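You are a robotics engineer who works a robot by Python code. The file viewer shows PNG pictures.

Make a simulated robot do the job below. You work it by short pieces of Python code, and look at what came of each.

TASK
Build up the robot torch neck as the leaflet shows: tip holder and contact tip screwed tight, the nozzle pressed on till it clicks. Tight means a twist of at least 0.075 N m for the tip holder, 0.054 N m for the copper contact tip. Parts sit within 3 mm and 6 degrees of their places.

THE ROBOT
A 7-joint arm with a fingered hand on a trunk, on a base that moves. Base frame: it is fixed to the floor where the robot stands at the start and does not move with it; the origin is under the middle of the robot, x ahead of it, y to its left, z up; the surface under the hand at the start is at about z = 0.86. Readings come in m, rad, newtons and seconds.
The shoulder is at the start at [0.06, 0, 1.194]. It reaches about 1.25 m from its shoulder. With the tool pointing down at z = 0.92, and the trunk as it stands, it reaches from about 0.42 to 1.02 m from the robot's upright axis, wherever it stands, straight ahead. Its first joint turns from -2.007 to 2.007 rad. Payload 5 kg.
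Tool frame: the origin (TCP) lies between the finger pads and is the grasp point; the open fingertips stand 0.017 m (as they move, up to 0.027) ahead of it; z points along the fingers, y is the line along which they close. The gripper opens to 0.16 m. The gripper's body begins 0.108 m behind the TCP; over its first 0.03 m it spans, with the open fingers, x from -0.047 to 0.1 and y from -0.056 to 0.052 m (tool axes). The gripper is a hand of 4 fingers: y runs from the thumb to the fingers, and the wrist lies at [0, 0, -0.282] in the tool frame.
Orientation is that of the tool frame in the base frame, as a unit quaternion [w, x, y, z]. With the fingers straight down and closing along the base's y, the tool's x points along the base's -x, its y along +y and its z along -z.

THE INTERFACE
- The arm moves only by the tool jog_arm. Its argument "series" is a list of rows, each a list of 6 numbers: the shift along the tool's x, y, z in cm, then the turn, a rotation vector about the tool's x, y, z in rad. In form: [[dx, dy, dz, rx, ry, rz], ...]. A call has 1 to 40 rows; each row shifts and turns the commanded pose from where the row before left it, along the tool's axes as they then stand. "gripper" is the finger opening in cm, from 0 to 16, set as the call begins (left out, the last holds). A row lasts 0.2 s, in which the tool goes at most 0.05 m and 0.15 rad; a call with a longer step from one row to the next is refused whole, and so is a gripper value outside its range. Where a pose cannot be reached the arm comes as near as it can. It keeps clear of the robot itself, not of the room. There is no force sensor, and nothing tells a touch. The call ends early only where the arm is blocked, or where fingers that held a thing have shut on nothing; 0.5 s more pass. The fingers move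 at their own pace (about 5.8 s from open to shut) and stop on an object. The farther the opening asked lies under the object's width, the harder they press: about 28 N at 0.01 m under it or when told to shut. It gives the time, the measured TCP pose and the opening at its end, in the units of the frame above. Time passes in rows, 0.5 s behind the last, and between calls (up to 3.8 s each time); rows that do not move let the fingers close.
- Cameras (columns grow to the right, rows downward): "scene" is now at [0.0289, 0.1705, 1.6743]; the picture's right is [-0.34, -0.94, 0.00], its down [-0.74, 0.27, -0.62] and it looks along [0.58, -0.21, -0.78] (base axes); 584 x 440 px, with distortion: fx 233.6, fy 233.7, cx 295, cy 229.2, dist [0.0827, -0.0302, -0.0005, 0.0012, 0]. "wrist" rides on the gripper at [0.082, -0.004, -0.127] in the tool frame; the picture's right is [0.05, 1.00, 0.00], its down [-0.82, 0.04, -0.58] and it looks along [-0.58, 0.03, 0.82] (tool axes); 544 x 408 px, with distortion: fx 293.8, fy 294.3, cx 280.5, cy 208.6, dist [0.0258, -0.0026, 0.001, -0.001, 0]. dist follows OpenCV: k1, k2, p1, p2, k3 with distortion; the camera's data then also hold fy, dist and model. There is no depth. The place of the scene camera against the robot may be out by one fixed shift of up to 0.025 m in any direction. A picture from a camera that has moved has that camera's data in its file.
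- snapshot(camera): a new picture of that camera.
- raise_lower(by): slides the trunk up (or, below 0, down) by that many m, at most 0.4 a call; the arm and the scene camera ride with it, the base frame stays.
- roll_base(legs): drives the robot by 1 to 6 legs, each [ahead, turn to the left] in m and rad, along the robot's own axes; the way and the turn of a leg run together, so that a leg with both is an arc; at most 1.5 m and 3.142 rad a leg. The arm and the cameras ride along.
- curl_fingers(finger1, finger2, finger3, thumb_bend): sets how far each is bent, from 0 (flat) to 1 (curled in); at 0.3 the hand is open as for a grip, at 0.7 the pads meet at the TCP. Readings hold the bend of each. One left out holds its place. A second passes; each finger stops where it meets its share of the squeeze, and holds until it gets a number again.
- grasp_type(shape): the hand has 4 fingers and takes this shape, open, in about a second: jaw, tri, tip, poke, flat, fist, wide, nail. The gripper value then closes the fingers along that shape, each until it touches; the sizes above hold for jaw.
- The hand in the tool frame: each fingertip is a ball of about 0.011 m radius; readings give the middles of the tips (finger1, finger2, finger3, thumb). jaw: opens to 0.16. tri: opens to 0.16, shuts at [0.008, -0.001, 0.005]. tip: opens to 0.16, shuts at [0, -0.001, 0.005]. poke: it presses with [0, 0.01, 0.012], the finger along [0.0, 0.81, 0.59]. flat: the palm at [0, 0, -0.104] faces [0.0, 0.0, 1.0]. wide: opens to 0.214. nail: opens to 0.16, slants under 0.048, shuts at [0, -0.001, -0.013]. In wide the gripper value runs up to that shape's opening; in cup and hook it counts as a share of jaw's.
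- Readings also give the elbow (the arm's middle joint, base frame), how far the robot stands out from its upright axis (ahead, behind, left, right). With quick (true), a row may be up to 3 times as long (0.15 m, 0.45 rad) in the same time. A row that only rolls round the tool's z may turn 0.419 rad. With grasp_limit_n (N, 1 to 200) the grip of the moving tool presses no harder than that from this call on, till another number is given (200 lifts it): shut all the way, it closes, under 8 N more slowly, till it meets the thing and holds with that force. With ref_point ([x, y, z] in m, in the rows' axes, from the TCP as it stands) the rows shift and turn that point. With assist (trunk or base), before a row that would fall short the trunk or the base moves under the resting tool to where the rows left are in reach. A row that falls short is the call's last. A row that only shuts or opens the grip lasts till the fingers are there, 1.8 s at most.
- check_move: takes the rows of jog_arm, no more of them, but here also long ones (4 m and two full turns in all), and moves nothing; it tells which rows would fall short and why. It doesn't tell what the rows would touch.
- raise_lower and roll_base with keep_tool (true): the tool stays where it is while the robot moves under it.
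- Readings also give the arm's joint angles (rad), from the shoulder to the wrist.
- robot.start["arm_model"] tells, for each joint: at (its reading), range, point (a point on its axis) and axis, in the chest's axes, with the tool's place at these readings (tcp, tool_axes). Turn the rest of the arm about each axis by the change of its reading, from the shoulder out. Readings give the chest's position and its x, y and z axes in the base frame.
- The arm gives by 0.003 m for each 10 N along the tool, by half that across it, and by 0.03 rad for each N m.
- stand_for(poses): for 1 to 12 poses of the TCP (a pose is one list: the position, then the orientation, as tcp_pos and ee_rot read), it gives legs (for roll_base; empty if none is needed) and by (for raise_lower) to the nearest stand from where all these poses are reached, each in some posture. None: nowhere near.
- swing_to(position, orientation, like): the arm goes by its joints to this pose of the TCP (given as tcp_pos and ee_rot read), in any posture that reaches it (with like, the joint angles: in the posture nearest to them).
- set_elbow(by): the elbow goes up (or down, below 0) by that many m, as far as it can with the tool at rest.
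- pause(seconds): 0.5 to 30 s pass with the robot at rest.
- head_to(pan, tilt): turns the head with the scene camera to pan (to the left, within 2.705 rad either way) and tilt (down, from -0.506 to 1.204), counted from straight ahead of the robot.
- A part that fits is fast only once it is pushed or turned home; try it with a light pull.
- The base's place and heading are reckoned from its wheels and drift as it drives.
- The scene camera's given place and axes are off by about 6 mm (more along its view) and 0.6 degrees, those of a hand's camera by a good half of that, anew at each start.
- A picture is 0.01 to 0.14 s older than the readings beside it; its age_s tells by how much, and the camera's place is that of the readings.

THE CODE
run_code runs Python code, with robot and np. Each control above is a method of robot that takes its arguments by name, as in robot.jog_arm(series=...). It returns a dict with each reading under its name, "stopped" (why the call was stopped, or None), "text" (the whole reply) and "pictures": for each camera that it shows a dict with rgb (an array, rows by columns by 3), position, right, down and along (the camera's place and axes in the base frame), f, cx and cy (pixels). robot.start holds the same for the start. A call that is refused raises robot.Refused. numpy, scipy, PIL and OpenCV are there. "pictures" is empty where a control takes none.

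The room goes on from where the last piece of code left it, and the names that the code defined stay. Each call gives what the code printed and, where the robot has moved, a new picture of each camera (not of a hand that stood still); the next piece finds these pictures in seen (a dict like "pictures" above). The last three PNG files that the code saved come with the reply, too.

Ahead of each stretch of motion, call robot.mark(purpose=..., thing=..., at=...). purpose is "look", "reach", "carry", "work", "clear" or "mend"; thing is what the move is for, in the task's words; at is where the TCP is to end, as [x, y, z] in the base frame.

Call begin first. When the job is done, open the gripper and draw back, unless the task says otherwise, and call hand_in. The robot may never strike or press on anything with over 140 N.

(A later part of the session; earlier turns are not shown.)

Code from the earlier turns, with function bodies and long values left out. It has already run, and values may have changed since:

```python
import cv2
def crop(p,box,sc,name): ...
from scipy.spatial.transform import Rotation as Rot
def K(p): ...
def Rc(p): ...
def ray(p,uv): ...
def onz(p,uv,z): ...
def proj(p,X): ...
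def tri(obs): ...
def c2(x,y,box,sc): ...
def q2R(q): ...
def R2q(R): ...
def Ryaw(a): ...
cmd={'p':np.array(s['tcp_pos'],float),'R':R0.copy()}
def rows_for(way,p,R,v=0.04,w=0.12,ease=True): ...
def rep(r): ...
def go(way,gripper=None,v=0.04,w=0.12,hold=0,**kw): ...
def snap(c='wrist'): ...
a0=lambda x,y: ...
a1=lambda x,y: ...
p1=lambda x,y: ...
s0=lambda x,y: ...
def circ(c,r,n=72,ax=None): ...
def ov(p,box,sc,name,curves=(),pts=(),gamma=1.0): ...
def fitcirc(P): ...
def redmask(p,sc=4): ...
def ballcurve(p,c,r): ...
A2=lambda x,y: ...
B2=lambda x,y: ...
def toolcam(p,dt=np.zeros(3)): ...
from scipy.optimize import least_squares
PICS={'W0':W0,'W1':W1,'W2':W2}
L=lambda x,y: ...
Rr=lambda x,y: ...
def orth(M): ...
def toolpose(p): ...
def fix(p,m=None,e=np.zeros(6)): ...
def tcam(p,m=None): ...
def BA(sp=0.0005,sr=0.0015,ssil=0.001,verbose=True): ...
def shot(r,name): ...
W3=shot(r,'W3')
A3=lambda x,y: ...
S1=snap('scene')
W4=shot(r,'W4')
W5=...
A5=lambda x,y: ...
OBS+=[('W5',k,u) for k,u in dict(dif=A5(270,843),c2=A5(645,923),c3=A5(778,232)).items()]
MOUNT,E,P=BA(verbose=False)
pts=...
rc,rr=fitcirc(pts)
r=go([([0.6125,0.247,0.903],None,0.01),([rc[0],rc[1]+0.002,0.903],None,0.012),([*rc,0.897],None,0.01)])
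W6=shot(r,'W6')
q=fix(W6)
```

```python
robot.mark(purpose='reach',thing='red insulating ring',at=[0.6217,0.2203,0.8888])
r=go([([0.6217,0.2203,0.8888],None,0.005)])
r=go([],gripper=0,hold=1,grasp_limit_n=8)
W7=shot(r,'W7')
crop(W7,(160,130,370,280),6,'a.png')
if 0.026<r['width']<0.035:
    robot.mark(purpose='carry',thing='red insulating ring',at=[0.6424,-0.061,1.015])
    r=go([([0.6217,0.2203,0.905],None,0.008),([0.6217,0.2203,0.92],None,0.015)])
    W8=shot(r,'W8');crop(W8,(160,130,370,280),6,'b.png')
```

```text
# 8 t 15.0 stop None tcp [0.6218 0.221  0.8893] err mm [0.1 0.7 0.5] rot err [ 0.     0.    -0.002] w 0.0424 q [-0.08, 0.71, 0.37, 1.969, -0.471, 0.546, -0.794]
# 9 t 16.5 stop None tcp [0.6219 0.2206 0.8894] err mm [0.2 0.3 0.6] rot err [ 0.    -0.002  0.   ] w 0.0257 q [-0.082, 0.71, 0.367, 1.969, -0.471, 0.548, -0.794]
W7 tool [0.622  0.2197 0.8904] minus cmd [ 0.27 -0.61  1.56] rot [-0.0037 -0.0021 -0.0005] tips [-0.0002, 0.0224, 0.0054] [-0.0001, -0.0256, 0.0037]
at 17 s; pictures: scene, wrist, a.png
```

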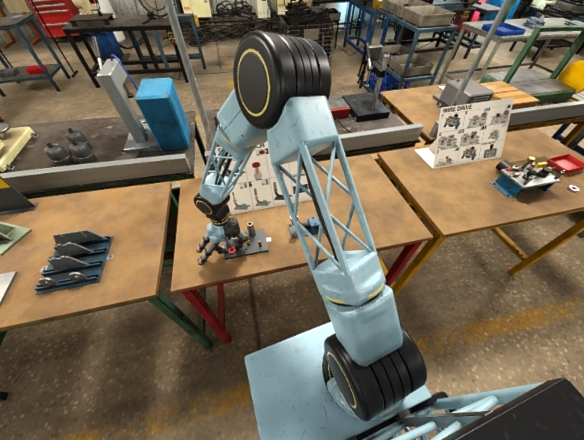

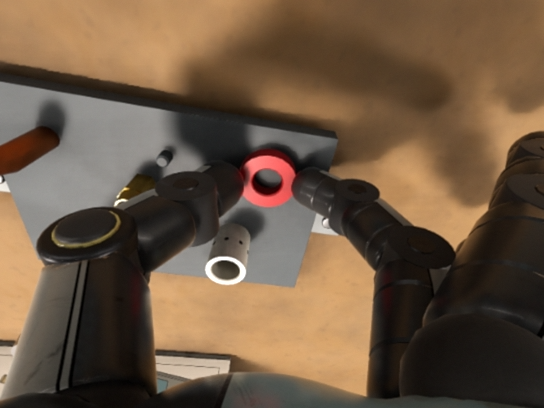

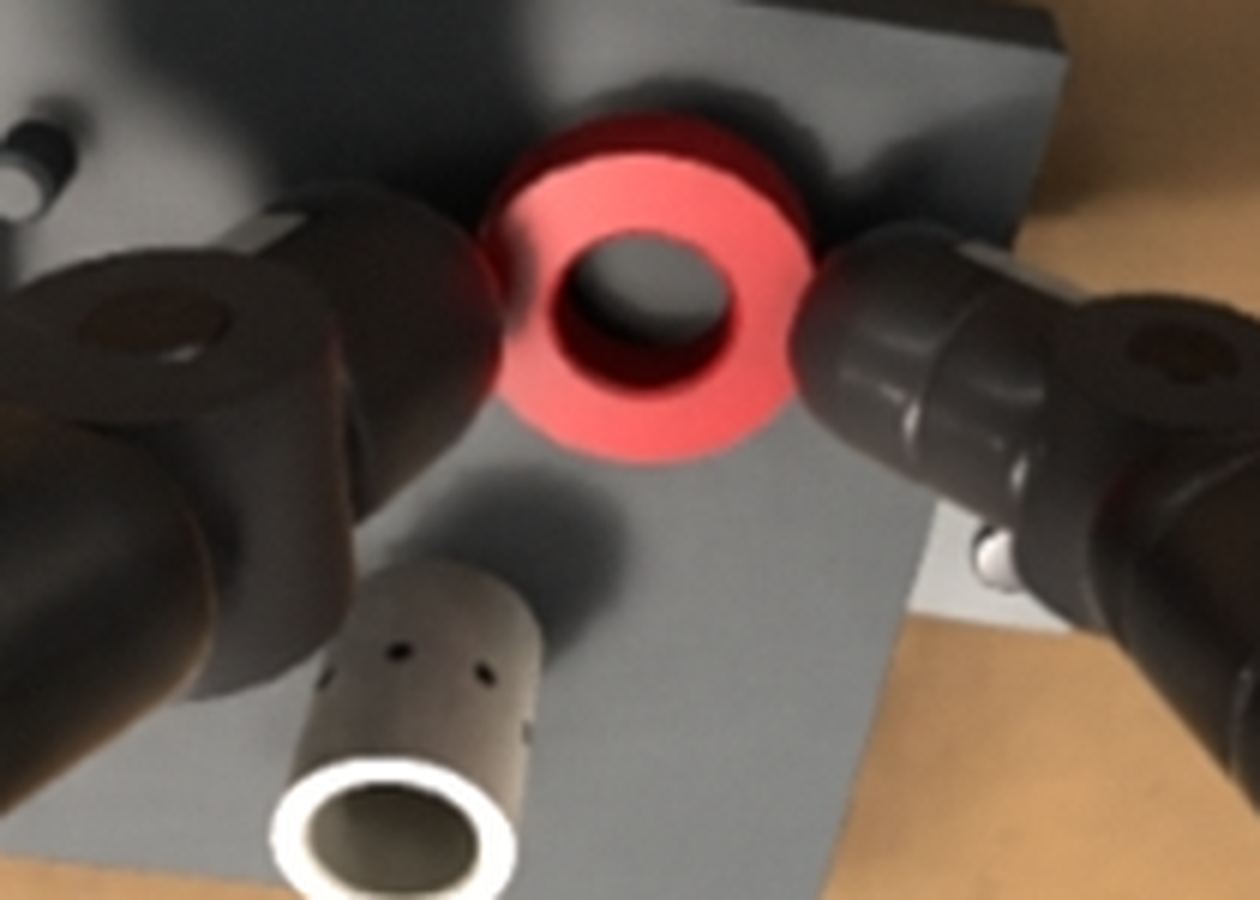

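```python
robot.mark(purpose='carry',thing='red insulating ring',at=[0.6424,-0.061,1.015])
r=go([([0.6217,0.2203,0.905],None,0.006)])
W8=shot(r,'W8');crop(W8,(160,130,370,280),6,'b.png')
```

```text
# 10 t 17.8 stop stopped in row 3: the held thing left the tool; the commanded pose is now the measured one tcp [0.6222 0.2209 0.9051] err mm [0.5 0.6 0.1] rot err [ 0.002 -0.002  0.   ] w 0.0084 q [-0.068, 0.686, 0.386, 1.969, -0.456, 0.571, -0.808]
W8 tool [0.6225 0.2204 0.9075] minus cmd [0.82 0.1  2.5 ] rot [ 0.0004 -0.0025 -0.0006] tips [0.0001, 0.0144, 0.0078] [-0.0003, -0.0195, 0.0039]
at 18 s; pictures: scene, wrist, b.png
```

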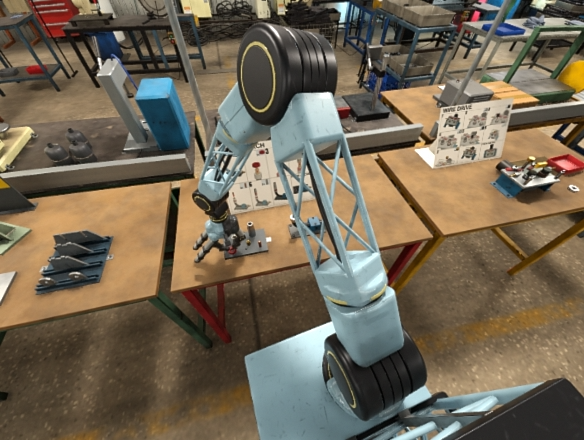

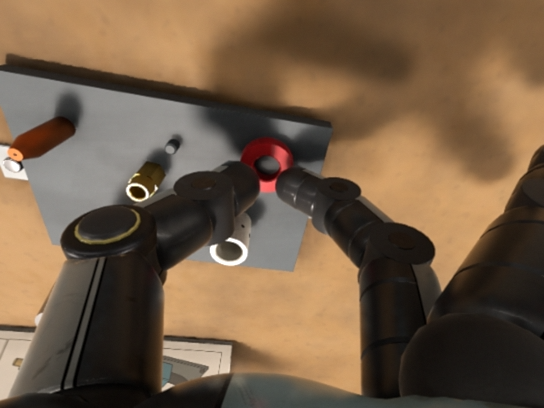

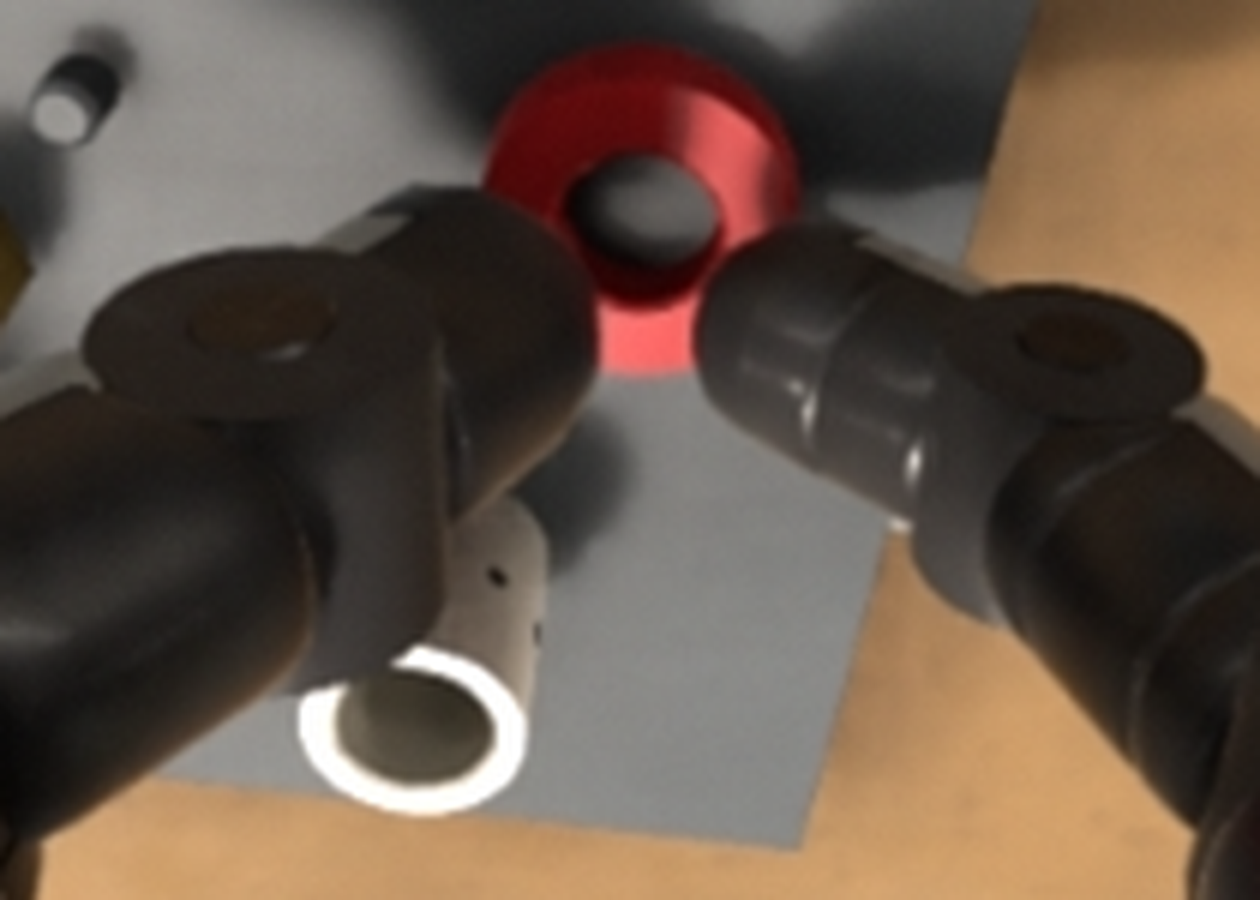

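```python
cmd['p']=np.array([0.6221,0.2205,0.9055])
robot.mark(purpose='mend',thing='red insulating ring',at=[0.6221,0.2205,0.90])
r=go([([0.6221,0.2205,0.938],None,0.02)],gripper=4.2)
r=robot.grasp_type(shape='nail');print(r['text'])
W9=shot(r,'W9');crop(W9,(0,0,544,408),2,'a.png')
```

```text
# 11 t 18.8 stop None tcp [0.6222 0.2216 0.9379] err mm [ 0.1  1.1 -0.1] rot err [ 0.     0.    -0.002] w 0.0381 q [-0.044, 0.637, 0.417, 1.969, -0.426, 0.621, -0.833]
time: 19.7
tcp_pos: [0.622, 0.2213, 0.9378]
ee_rot: [0.0, 0.001, 1.0, 0.0]
width: 0.1586
shape: nail
bend: [0.01, 0.31, 0.01, 0.31]
fingertips: [[0.0306, 0.1251, -0.0158], [0.0002, 0.089, 0.0066], [-0.0302, 0.1242, -0.014], [-0.0004, -0.089, 0.0046]]
joint angles: [-0.044, 0.639, 0.417, 1.967, -0.426, 0.621, -0.833]
elbow: [0.389, 0.0309, 1.5706]
trunk travel left (down, up): [-0.549, 0.441]
robot x, y, heading: [0.0006, 0.001, -0.0]
stands out: [0.692, 0.31, 0.361, 0.35]
chest position: [0.0008, 0.0008, 1.194]
chest axes: [[1.0, 0.0, -0.0001], [0.0, 1.0, -0.0001], [0.0001, 0.0001, 1.0]]
head pan, tilt: [-0.353, 0.901]
W9 tool [0.6233 0.2214 0.9369] minus cmd [ 1.24  0.88 -1.13] rot [0.0016 0.0004 0.0009] tips [0.0002, 0.089, 0.0066] [-0.0004, -0.089, 0.0046]
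at 20 s; pictures: scene, wrist, a.png
```

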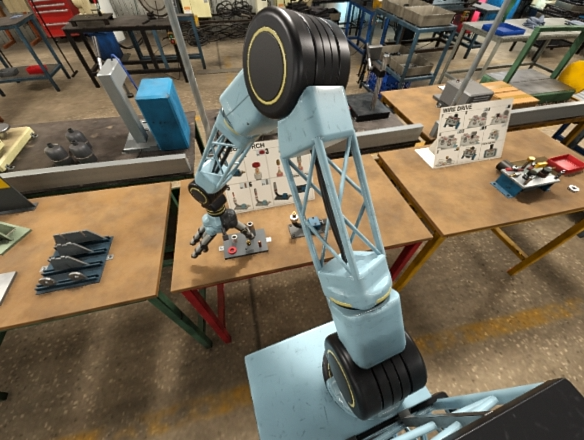

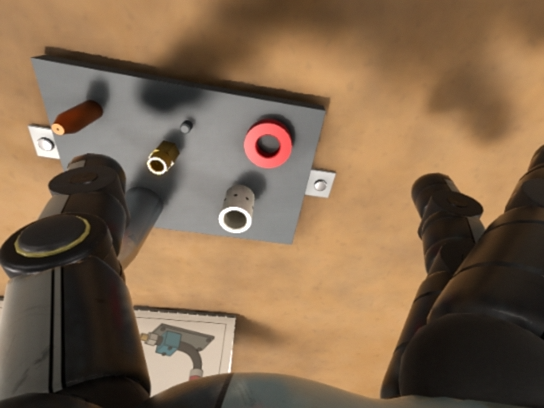

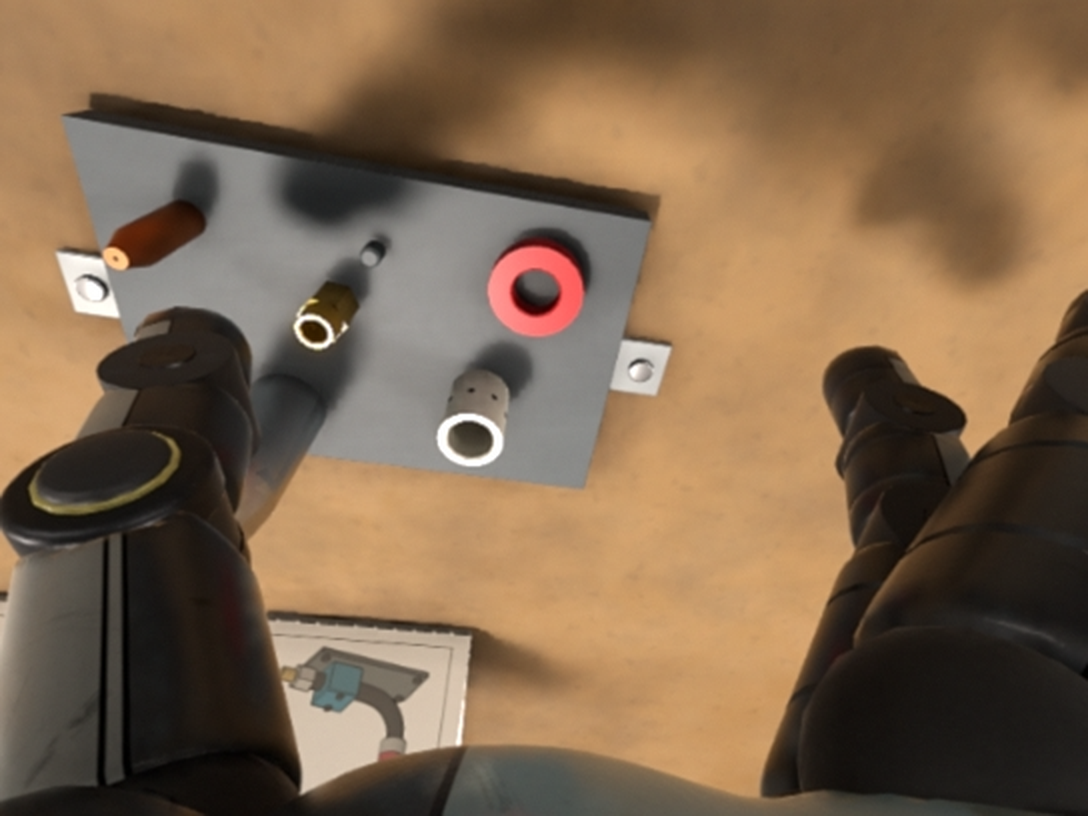

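```python
def ring_top(q,z,box=(200,90,340,260)):
    m=redmask(q);m[:box[1]*4]=0;m[box[3]*4:]=0;m[:,:box[0]*4]=0;m[:,box[2]*4:]=0
    cs,_=cv2.findContours(m,cv2.RETR_LIST,cv2.CHAIN_APPROX_NONE)
    return [fitcirc(np.array([onz(q,(u+0.5)/4-0.5,z) for u in c[::3,0]])) for c in cs if len(c)>100]
print(ring_top(fix(W9),0.8818),ring_top(fix(W6),0.8818))
ov(W9,(130,110,210,190),12,'a.png',gamma=0.7)
robot.mark(purpose='reach',thing='red insulating ring',at=[0.6221,0.2205,0.885])
r=go([([0.6221,0.2205,0.925],None,0.001),([0.6221,0.2205,0.900],None,0.0036)],gripper=4.2)
W10=shot(r,'W10');ov(W10,(100,100,440,300),4,'b.png',gamma=0.7);print(ring_top(fix(W10),0.8818))
```

```text
[(array([0.6222, 0.2193]), np.float64(0.00831627255201123)), (array([0.6221, 0.2197]), np.float64(0.015476837986819952))] [(array([0.623 , 0.2202]), np.float64(0.00845763622725894)), (array([0.623 , 0.2206]), np.float64(0.01557874881550953))]
# 12 t 26.6 stop None tcp [0.6214 0.2215 0.9   ] err mm [-0.7  1.   0. ] rot err [ 0.     0.    -0.002] w 0.0403 q [-0.073, 0.695, 0.38, 1.969, -0.459, 0.562, -0.805]
W10 tool [0.6243 0.2211 0.9004] minus cmd [2.15 0.62 0.4 ] rot [-0.0007 -0.0012  0.    ] tips [0.0009, 0.0302, -0.0124] [-0.0002, -0.0336, -0.014]
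[(array([0.6237, 0.2187]), np.float64(0.008506134003128617)), (array([0.6238, 0.219 ]), np.float64(0.01552385124098582))]
at 27 s; pictures: scene, wrist, a.png, b.png
```

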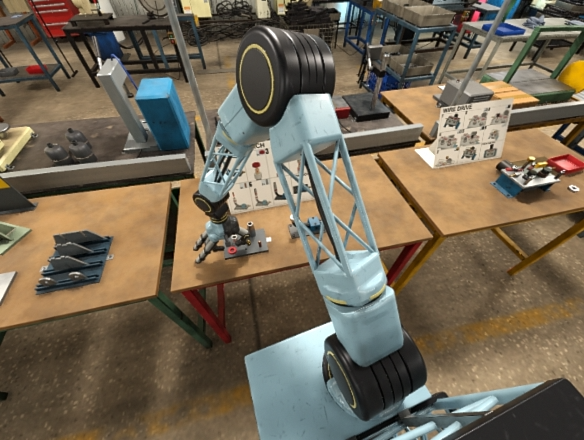

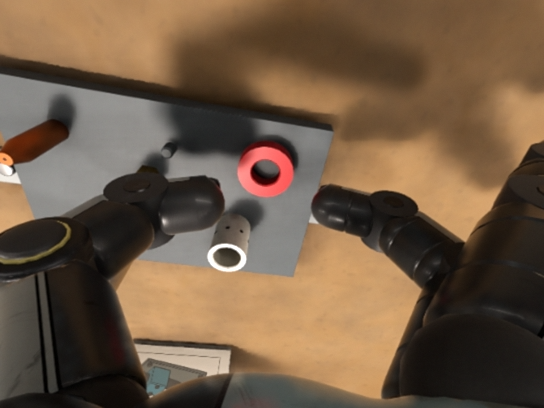

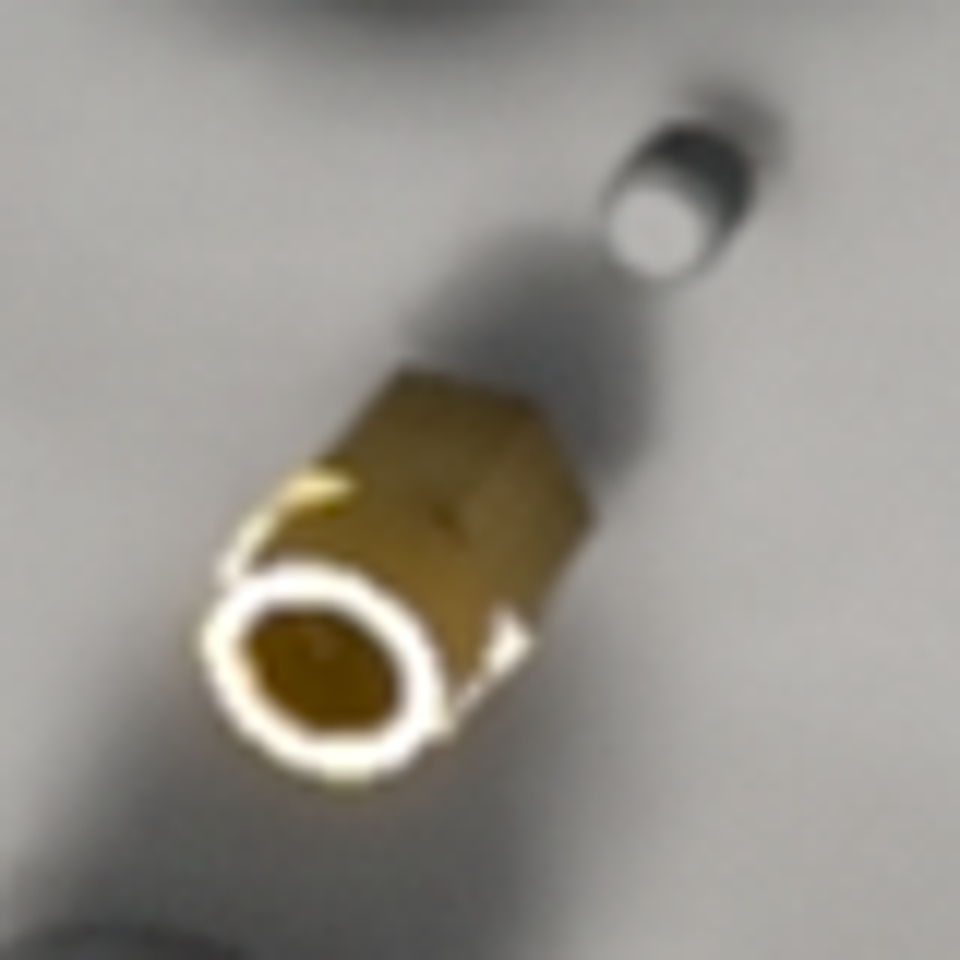

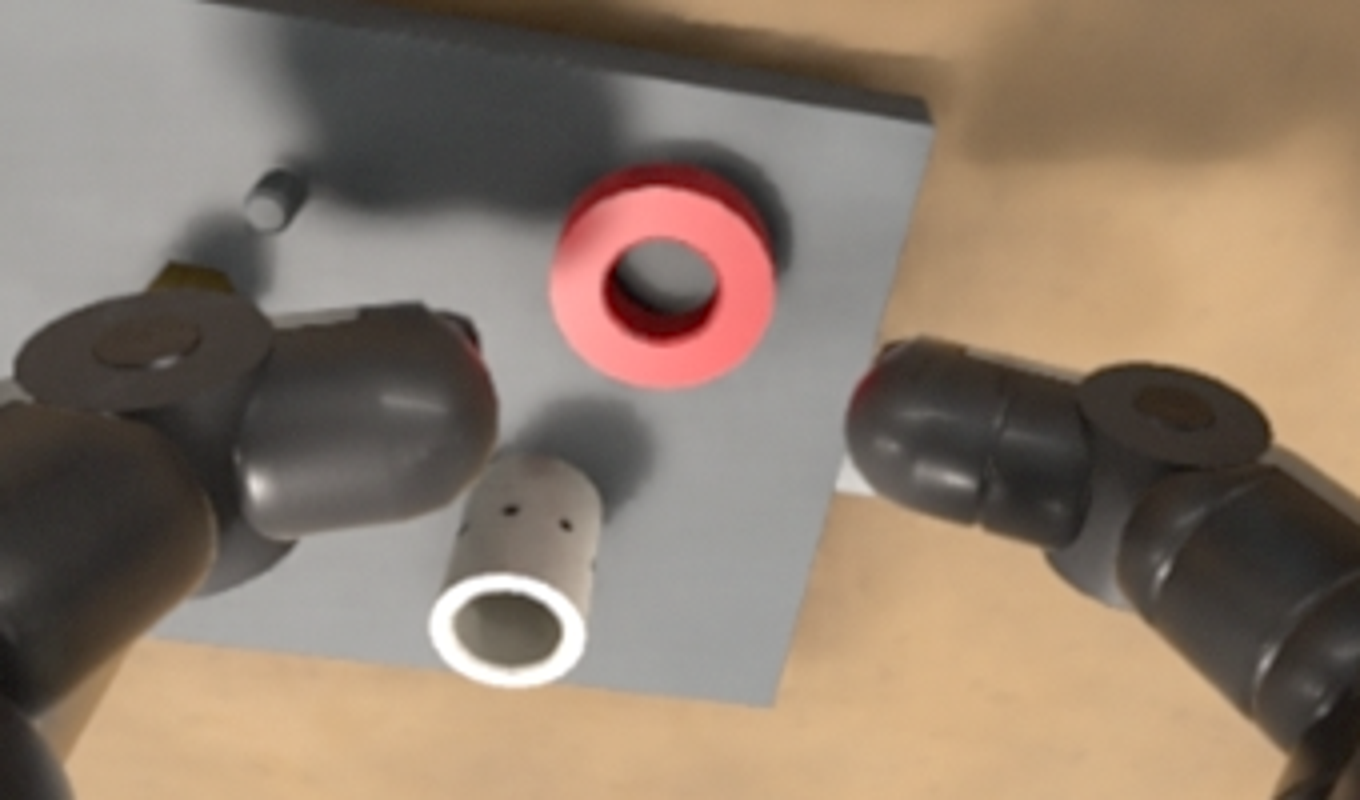

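```python
def onx(q,uv,x):
    d=ray(q,uv);return q['position']+d*(x-q['position'][0])/d[0]
q=tcam(W10)
for n,u,x in [('nail th dip',(136.3,185),0.0145),('nail th pip',(30,237),0.017),('nail f dip',(393.3,201),0.012),('dip edge',(104,192),0.0145),('dip edge',(168,183),0.0145),
 ('tip8 th dip',(203,183),0.0145),('tip8 th pip',(106,223),0.017),('tip8 f dip',(338.7,186.3),0.012),('tip8 f pip',(405,243),0.013),('tip48 th dip',(163,183),0.0145),('tip48 th pip',(63,231),0.017),('tip48 f dip',(380,191),0.012)]:
    print(n,onx(q,u,x))
H9=lambda x,y:c2(x,y,(130,110),12);F9=lambda x,y:c2(x,y,(0,0),2)
PICS['W9']=W9
OBS+=[('W9',k,u) for k,u in dict(hold=H9(322,670),peg=H9(657,231),dif=F9(470.5,439.5),tip=F9(116,258.5),c4=F9(63,115),c3=F9(650.5,220),c2=F9(584,488)).items()]
MOUNT,E,P=BA(sp=0.0008,verbose=False);print(MOUNT,P['hold'],E['W9'])
q=fix(W9,MOUNT,E['W9'])
for u in [(402,370),(528,398),(595,520)]:
    d=onz(q,H9(*u),P['c2'][2])-P['hold'];print(np.hypot(*d[:2]),np.degrees(np.arctan2(d[1],d[0])))
for z in (0.886,0.888,0.890):
  for u in [(315,470),(445,510),(530,638),(222,575),(437,735)]:
    d=onz(q,H9(*u),z)-P['hold'];print(z,np.hypot(*d[:2]),np.degrees(np.arctan2(d[1],d[0])))
```

```text
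nail th dip [ 0.0145 -0.0544 -0.0233]
nail th pip [ 0.017  -0.0709 -0.06  ]
nail f dip [ 0.012   0.0547 -0.0235]
dip edge [ 0.0145 -0.0644 -0.0296]
dip edge [ 0.0145 -0.0423 -0.0206]
tip8 th dip [ 0.0145 -0.0279 -0.0193]
tip8 th pip [ 0.017  -0.0524 -0.052 ]
tip8 f dip [ 0.012   0.0326 -0.0129]
tip8 f pip [ 0.013   0.0493 -0.0521]
tip48 th dip [ 0.0145 -0.0444 -0.0207]
tip48 th pip [ 0.017  -0.0632 -0.0567]
tip48 f dip [ 0.012   0.0511 -0.0156]
[-0.0023  0.0063 -0.0026 -0.0029  0.0029  0.0014] [0.6332 0.1477 0.8954] [-0.0001 -0.0007  0.0008  0.0005 -0.0004 -0.0024]
0.006926708086676058 -160.77721420821084
0.0069962146029846255 137.73867480350918
0.007806169800119321 72.24750518658769
0.886 0.00734918763346071 -164.5258107023121
0.886 0.006873684173598764 137.51103018288006
0.886 0.008410053507731895 72.64410397884932
0.886 0.00829398166328625 -93.71440673610618
0.886 0.009101181183921583 11.286606828029552
0.888 0.008073767894912105 -172.05731571154078
0.888 0.008085636350963394 137.9537235779026
0.888 0.008887944503221288 80.35210024933457
0.888 0.007517706639905806 -101.68806123292129
0.888 0.008250715976917131 18.259795758940506
0.89 0.008913949670253888 -178.26098170309047
0.89 0.009297945376750855 138.28099167100797
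0.89 0.009508965389107699 87.16481240409772
0.89 0.006917960426364915 -111.26137480153042
0.89 0.007548873456127144 26.676410305655523
at 27 s; pictures: none, as the robot has not moved
```

```python
r=go([([0.6218,0.2190,0.897],Ryaw(-0.3)),([0.6218,0.2189,0.884],Ryaw(-0.52))],w=0.13)
W11=shot(r,'W11');q=fix(W11);print(ring_top(q,0.8818),ring_top(q,0.8808))
ov(q,(100,100,440,300),4,'b.png',pts=[q['t'],q['t']-[0,0,0.003]],gamma=0.7);
```

```text
# 13 t 28.1 stop None tcp [0.6228 0.2197 0.8838] err mm [ 1.   0.8 -0.2] rot err [ 0.003   0.0034 -0.0058] w 0.0403 q [-0.178, 0.7, 0.241, 1.969, -0.314, 0.511, -0.405]
W11 tool [0.6226 0.2171 0.8832] minus cmd [ 0.83 -1.82 -0.84] rot [-0.0001  0.002  -0.0074] tips [0.0009, 0.0302, -0.0124] [-0.0002, -0.0336, -0.014]
[(array([0.6209, 0.2233]), np.float64(0.00783669516871652))] [(array([0.6214, 0.223 ]), np.float64(0.007896366194397242))]
at 28 s; pictures: scene, wrist, b.png
```

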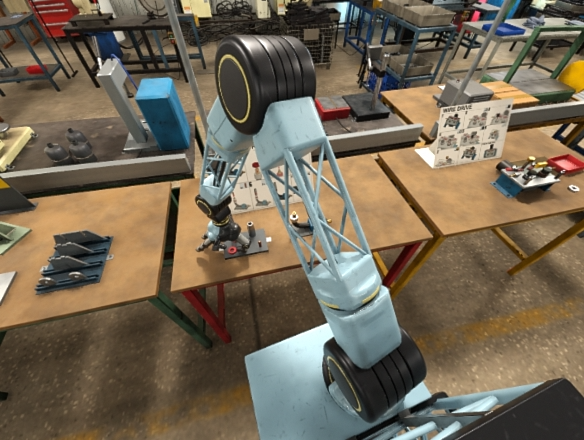

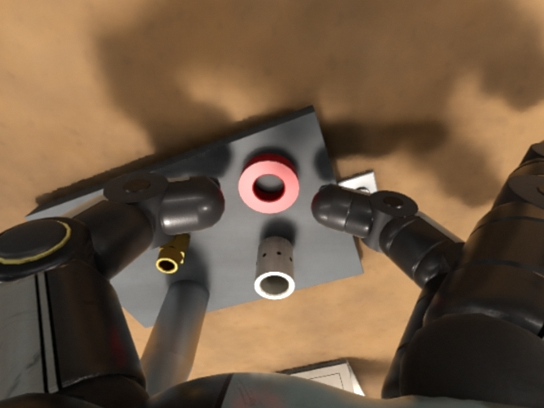

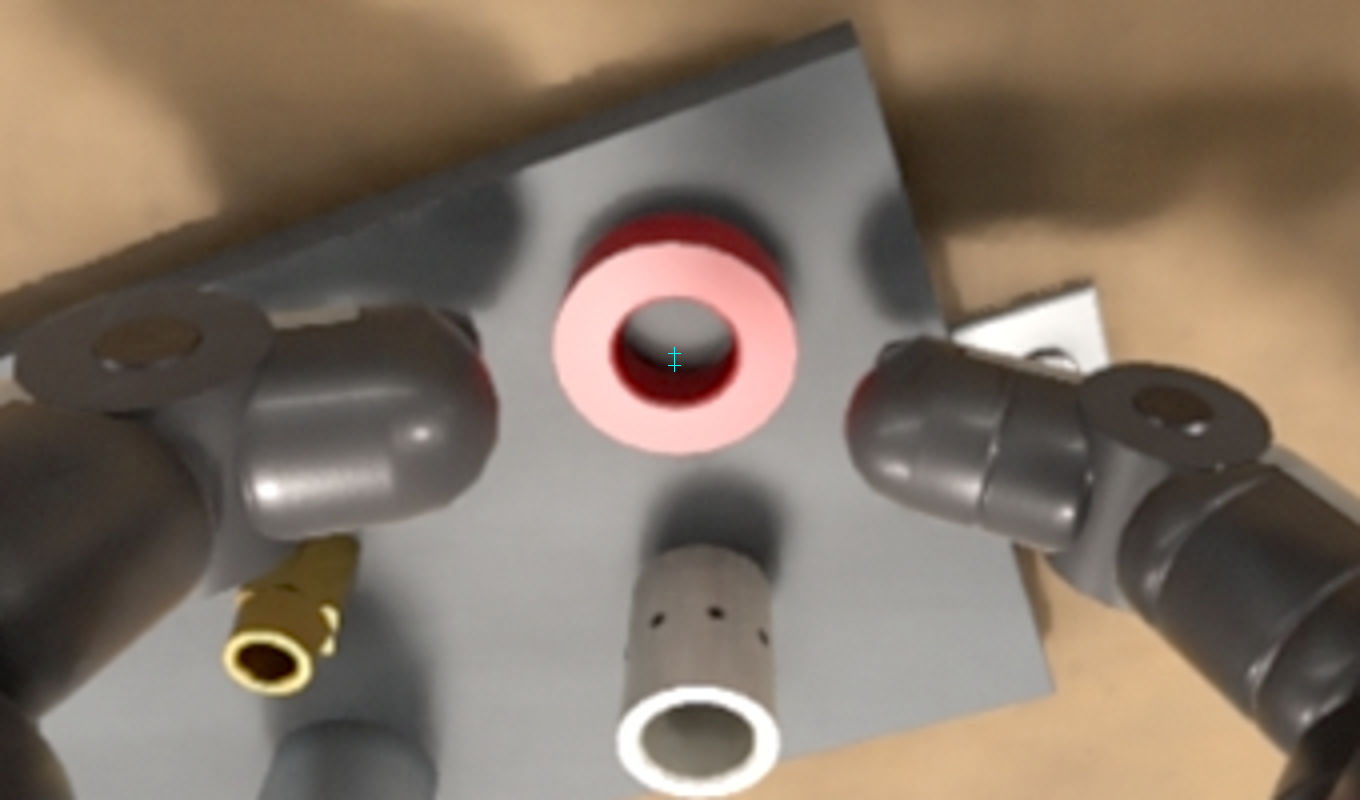

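```python
G=lambda x,y:c2(x,y,(100,100),4)
PICS.update(W10=W10,W11=W11)
OBS+=[('W11',k,u) for k,u in dict(hold=G(268,661.5),dif=G(698.5,740.5),c3=G(859,44),c2=G(1055,690),corner=(145.3,326.8)).items()]
OBS+=[('W10',k,u) for k,u in dict(peg=G(268,214),dif=G(508,629),c3=G(935,125),c2=G(774,707)).items()]
MOUNT,E,P=BA(sp=0.0008,sr=0.002)
def fit_ellipse_edge(q,c,r,sign,span=3,ang=None,chan=None,ax=None,n=48):
    """edge points near the projected circle; sign=+1: brighter outside"""
    g=q['rgb'].astype(np.float32);g=g.mean(2) if chan is None else g@np.array(chan,np.float32)
    from scipy.ndimage import map_coordinates,gaussian_filter1d
    C=circ(c,r,n+1,ax)[:-1];U=proj(q,C);u0=proj(q,c);out=[]
    for i,u in enumerate(U):
        d=(u-u0)/np.linalg.norm(u-u0)
        a=np.degrees(np.arctan2(d[1],d[0]))%360
        if ang is not None and not any(lo<=a<=hi for lo,hi in ang): continue
        ss=np.arange(-span,span+0.01,0.1);pp=u+ss[:,None]*d
        v=map_coordinates(g,[pp[:,1],pp[:,0]],order=3);dv=gaussian_filter1d(v,3,order=1)*sign
        j=np.argmax(dv)
        if 0<j<len(ss)-1: out.append(pp[j])
    return np.array(out)
def fit3(q,U,c,r=None,z=None):
    def f(x):
        zz=x[2] if z is None else z; rr=r if z is None else x[2]
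        return [(np.linalg.norm(onz(q,u,zz)[:2]-x[:2])-rr)*1e3 for u in U]
    so=least_squares(f,[c[0],c[1],c[2] if z is None else r],x_scale=1e-3,loss='soft_l1',f_scale=0.15);return so.x,round(float(np.std(so.fun)),3)
for k in ('W9','W10','W11'):
    q=fix(PICS[k],MOUNT,E[k]);c=onz(q,dict(W9=(267.5,145),W10=G(662,286),W11=G(676,349))[k],0.881)
    U=fit_ellipse_edge(q,c,0.0157,-1,chan=[1,0,0]);x=fit3(q,U,c,0.016,0.881);print(k,x,x[0][:2]-q['t'][:2],fit3(q,U,c,0.016))
```

```text
cost 28.32609418262492 108 mount [-0.0023  0.0064 -0.0029 -0.0026  0.0042  0.0024] sd [0.0005 0.0006 0.0008 0.0021 0.0026 0.0023] rad [0.01  0.013]
W0 [-0.     -0.0002 -0.0002 -0.0013  0.0003  0.0004] [ 0.6646 -0.2888  1.1637]
W1 [ 0.0001  0.0009 -0.      0.0015 -0.0003  0.0008] [0.6249 0.1293 1.1103]
W2 [ 0.001  -0.     -0.0008 -0.0001  0.0007 -0.0012] [0.6202 0.2149 0.9349]
W3 [-0.0002 -0.0004 -0.0002 -0.0006 -0.      0.0011] [0.6223 0.222  0.8972]
W5 [-0.0001 -0.0002  0.0001 -0.0001 -0.0005  0.0015] [0.6136 0.2476 0.8986]
W9 [ 0.0001 -0.0008  0.0006  0.0005 -0.0005 -0.0031] [0.6233 0.2214 0.9369]
W10 [-0.0012 -0.0004 -0.0003 -0.0005  0.0011 -0.001 ] [0.6243 0.2211 0.9004]
W11 [ 0.0001  0.0014  0.0008  0.0005 -0.0006  0.0009] [0.6226 0.2171 0.8832]
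c2 [0.7186 0.2417 0.8706] [0.0008 0.0006 0.0011]
c3 [0.6002 0.2558 0.8705] [0.0006 0.0006 0.0011]
c4 [0.5787 0.0782 0.8706] [0.0006 0.0008 0.0011]
collar [ 0.6424 -0.0613  0.9593] [0.0007 0.0009 0.001 ]
core [ 0.6424 -0.0614  0.9801] [0.0007 0.0009 0.001 ]
corner [0.6971 0.0638 0.8706] [0.0008 0.0008 0.0011]
dif [0.6706 0.1969 0.9006] [0.0007 0.0005 0.0011]
hold [0.6334 0.1475 0.8949] [0.0006 0.0006 0.0011]
peg [0.6141 0.1639 0.8791] [0.0006 0.0006 0.0013]
red [0.6216 0.2236 0.8783] [0.0009 0.0006 0.0019]
sA [ 0.6731 -0.0568  0.8692] [0.0009 0.0009 0.0011]
sB [ 0.6137 -0.0496  0.8692] [0.0008 0.0009 0.0011]
sC [ 0.6494 -0.1556  0.9082] [0.0009 0.0009 0.0013]
stud [ 0.6424 -0.0613  0.9899] [0.0007 0.0009 0.001 ]
tab [0.6366 0.0582 0.8639] [0.0007 0.0008 0.0011]
tip [0.6071 0.1041 0.9076] [0.0006 0.0007 0.0011]
W9 (array([0.623 , 0.2186, 0.0161]), 0.076) [-0.0004 -0.002 ] (array([0.6228, 0.2186, 0.8817]), 0.076)
W10 (array([0.6229, 0.2185, 0.016 ]), 0.11) [-0.0002 -0.0023] (array([0.623 , 0.2185, 0.8807]), 0.11)
W11 (array([0.6229, 0.2185, 0.016 ]), 0.062) [0.0002 0.    ] (array([0.623 , 0.2184, 0.8808]), 0.062)
at 28 s; pictures: none, as the robot has not moved
```

```python
robot.mark(purpose='reach',thing='red insulating ring',at=[0.6229,0.2185,0.871])
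r=go([([0.622,0.219,0.8708],None,0.005)])
r=go([],gripper=0,hold=1,grasp_limit_n=5)
W12=shot(r,'W12');ov(W12,(160,130,370,280),6,'a.png',gamma=0.7)
if 0.024<r['width']<0.034:
    robot.mark(purpose='carry',thing='red insulating ring',at=[0.6424,-0.0613,1.0])
    r=go([([0.622,0.219,0.8948],None,0.008)])
    W13=shot(r,'W13');ov(W13,(160,130,370,280),6,'b.png',gamma=0.7)
```

```text
# 14 t 29.0 stop None tcp [0.6222 0.2192 0.8705] err mm [ 0.2  0.2 -0.3] rot err [ 0.001   0.0039 -0.002 ] w 0.0403 q [-0.185, 0.723, 0.23, 1.965, -0.323, 0.49, -0.401]
# 15 t 30.5 stop None tcp [0.6222 0.2192 0.8704] err mm [ 0.2  0.2 -0.4] rot err [ 0.0005  0.0019 -0.002 ] w 0.0258 q [-0.185, 0.723, 0.23, 1.965, -0.323, 0.49, -0.401]
W12 tool [0.6227 0.2196 0.8712] minus cmd [0.75 0.6  0.36] rot [ 0.0002  0.0018 -0.0023] tips [-0.0003, 0.0216, -0.0122] [0.0002, -0.0274, -0.0143]
# 16 t 31.6 stop None tcp [0.6218 0.2195 0.8956] err mm [-0.2  0.5  0.8] rot err [ 0.0005  0.0019 -0.002 ] w 0.0232 q [-0.173, 0.682, 0.248, 1.97, -0.309, 0.525, -0.414]
W13 tool [0.6225 0.2182 0.8948] minus cmd [ 0.46 -0.83  0.04] rot [ 0.0012  0.0003 -0.0016] tips [-0.0003, 0.021, -0.0111] [0.0002, -0.0257, -0.0142]
at 32 s; pictures: scene, wrist, a.png, b.png
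```

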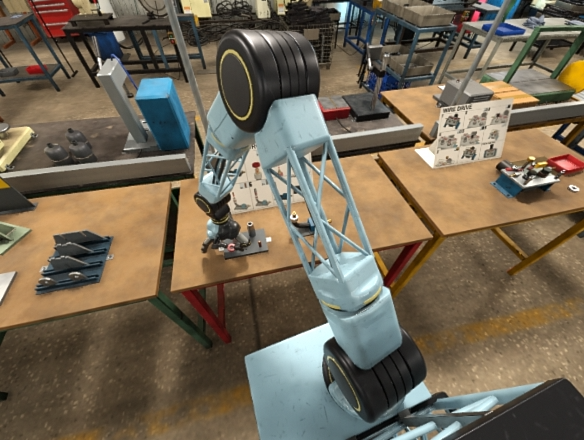

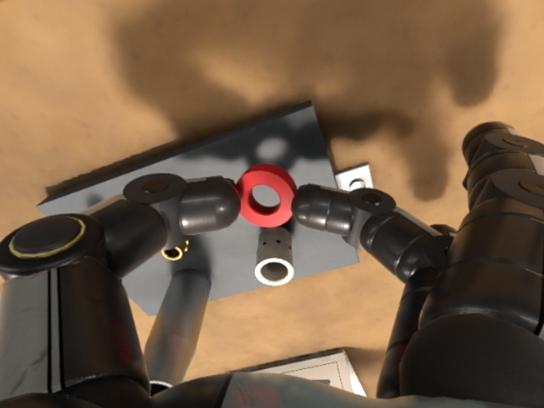

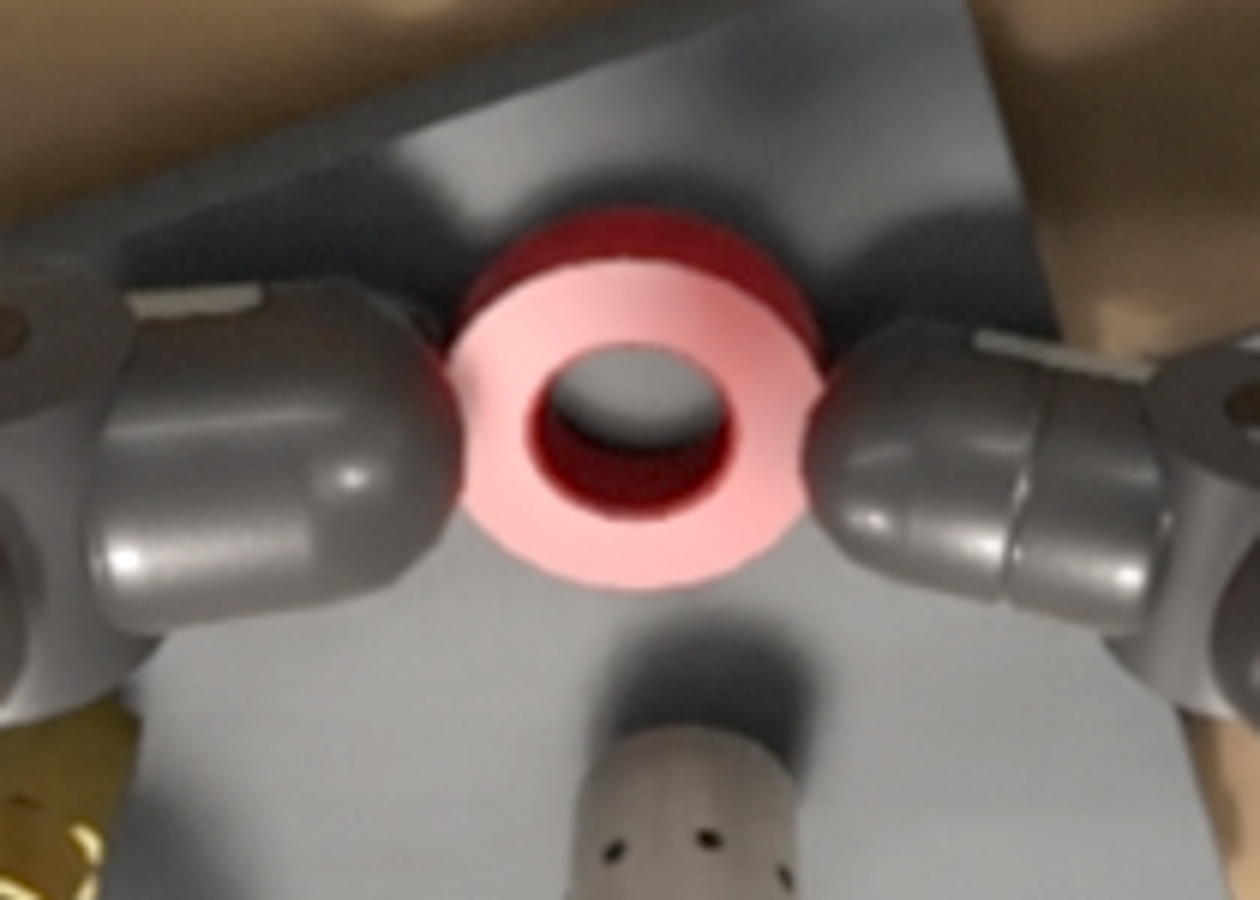

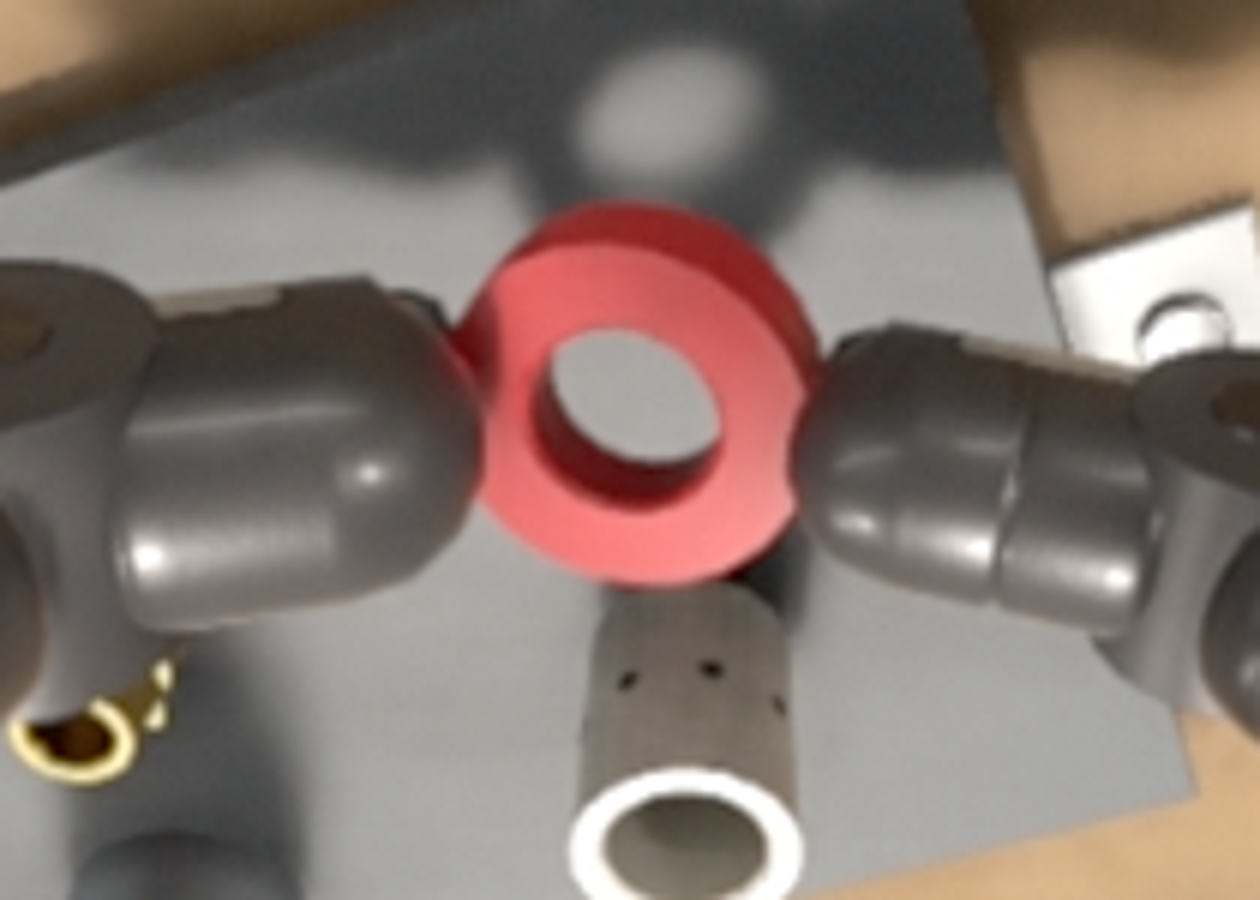

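```python
W14=shot(r,'W14')
def axR(a,b): return Rot.from_rotvec([a,b,0]).as_matrix()
def ring_fit(W,x0,name='a.png',box=(210,140,330,250)):
    q=tcam(W);x=np.array(x0,float)
    for it in range(3):
        A=axR(*x[3:5]);c=x[:3];n=A[:,2]
        sets=[(fit_ellipse_edge(q,c,0.016,-1,2,[(50,130),(230,320)],[1,-0.5,-0.5] if 0 else [1,0,0],A),0,0),
              (fit_ellipse_edge(q,c,x[5],1,2,[(30,170)],[1,0,0],A),0,1),
              (fit_ellipse_edge(q,c,x[5],-1,2,[(230,350)],[0,1,0],A),0,1),
              (fit_ellipse_edge(q,c+n*0.01,x[5],-1,2,[(50,170)],[0,1,0],A),0.01,1),
              (fit_ellipse_edge(q,c+n*0.01,0.016,-1,2,[(240,320)],[1,-1,0],A),0.01,0)]
        def f(x):
            A=axR(*x[3:5]);n=A[:,2];res=[]
            for U,h,i in sets:
                c=x[:3]+n*(x[6] if h else 0)
                for u in U:
                    d=ray(q,u);p=q['position']+d*((c-q['position'])@n)/(d@n);res.append((np.linalg.norm(p-c)-(x[5] if i else 0.016))*1e3)
            return res
        so=least_squares(f,x,x_scale=[1e-3]*3+[.05,.05,1e-3,1e-3],loss='soft_l1',f_scale=0.15);x=so.x
    A=axR(*x[3:5]);c=x[:3];n=A[:,2]
    ov(q,box,9,name,[circ(c+n*h,rr,ax=A) for h in (0,x[6]) for rr in (0.016,x[5])],gamma=0.7)
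    print(x,np.std(so.fun));return x
x12=ring_fit(W12,[0,-0.0015,-0.01,0,0,0.0085,0.01],'c.png')
x13=ring_fit(W13,[0,-0.002,-0.008,-0.25,0,0.0085,0.01],'b.png')
x14=ring_fit(W14,x13)
```

```text
W14 tool [0.6225 0.2182 0.8948] minus cmd [ 0.46 -0.83  0.04] rot [ 0.0012  0.0003 -0.0016] tips [-0.0003, 0.021, -0.0111] [0.0002, -0.0257, -0.0142]
[-0.003  -0.0014 -0.0064 -0.0262 -0.0278  0.0084  0.0115] 0.2858979893369177
[-0.0009 -0.0023 -0.0074 -0.2018 -0.0634  0.0086  0.009 ] 0.12027147562721224
[-0.0011 -0.0023 -0.0072 -0.2029 -0.067   0.0086  0.009 ] 0.11260289443565083
at 32 s; pictures: c.png, b.png, a.png
```

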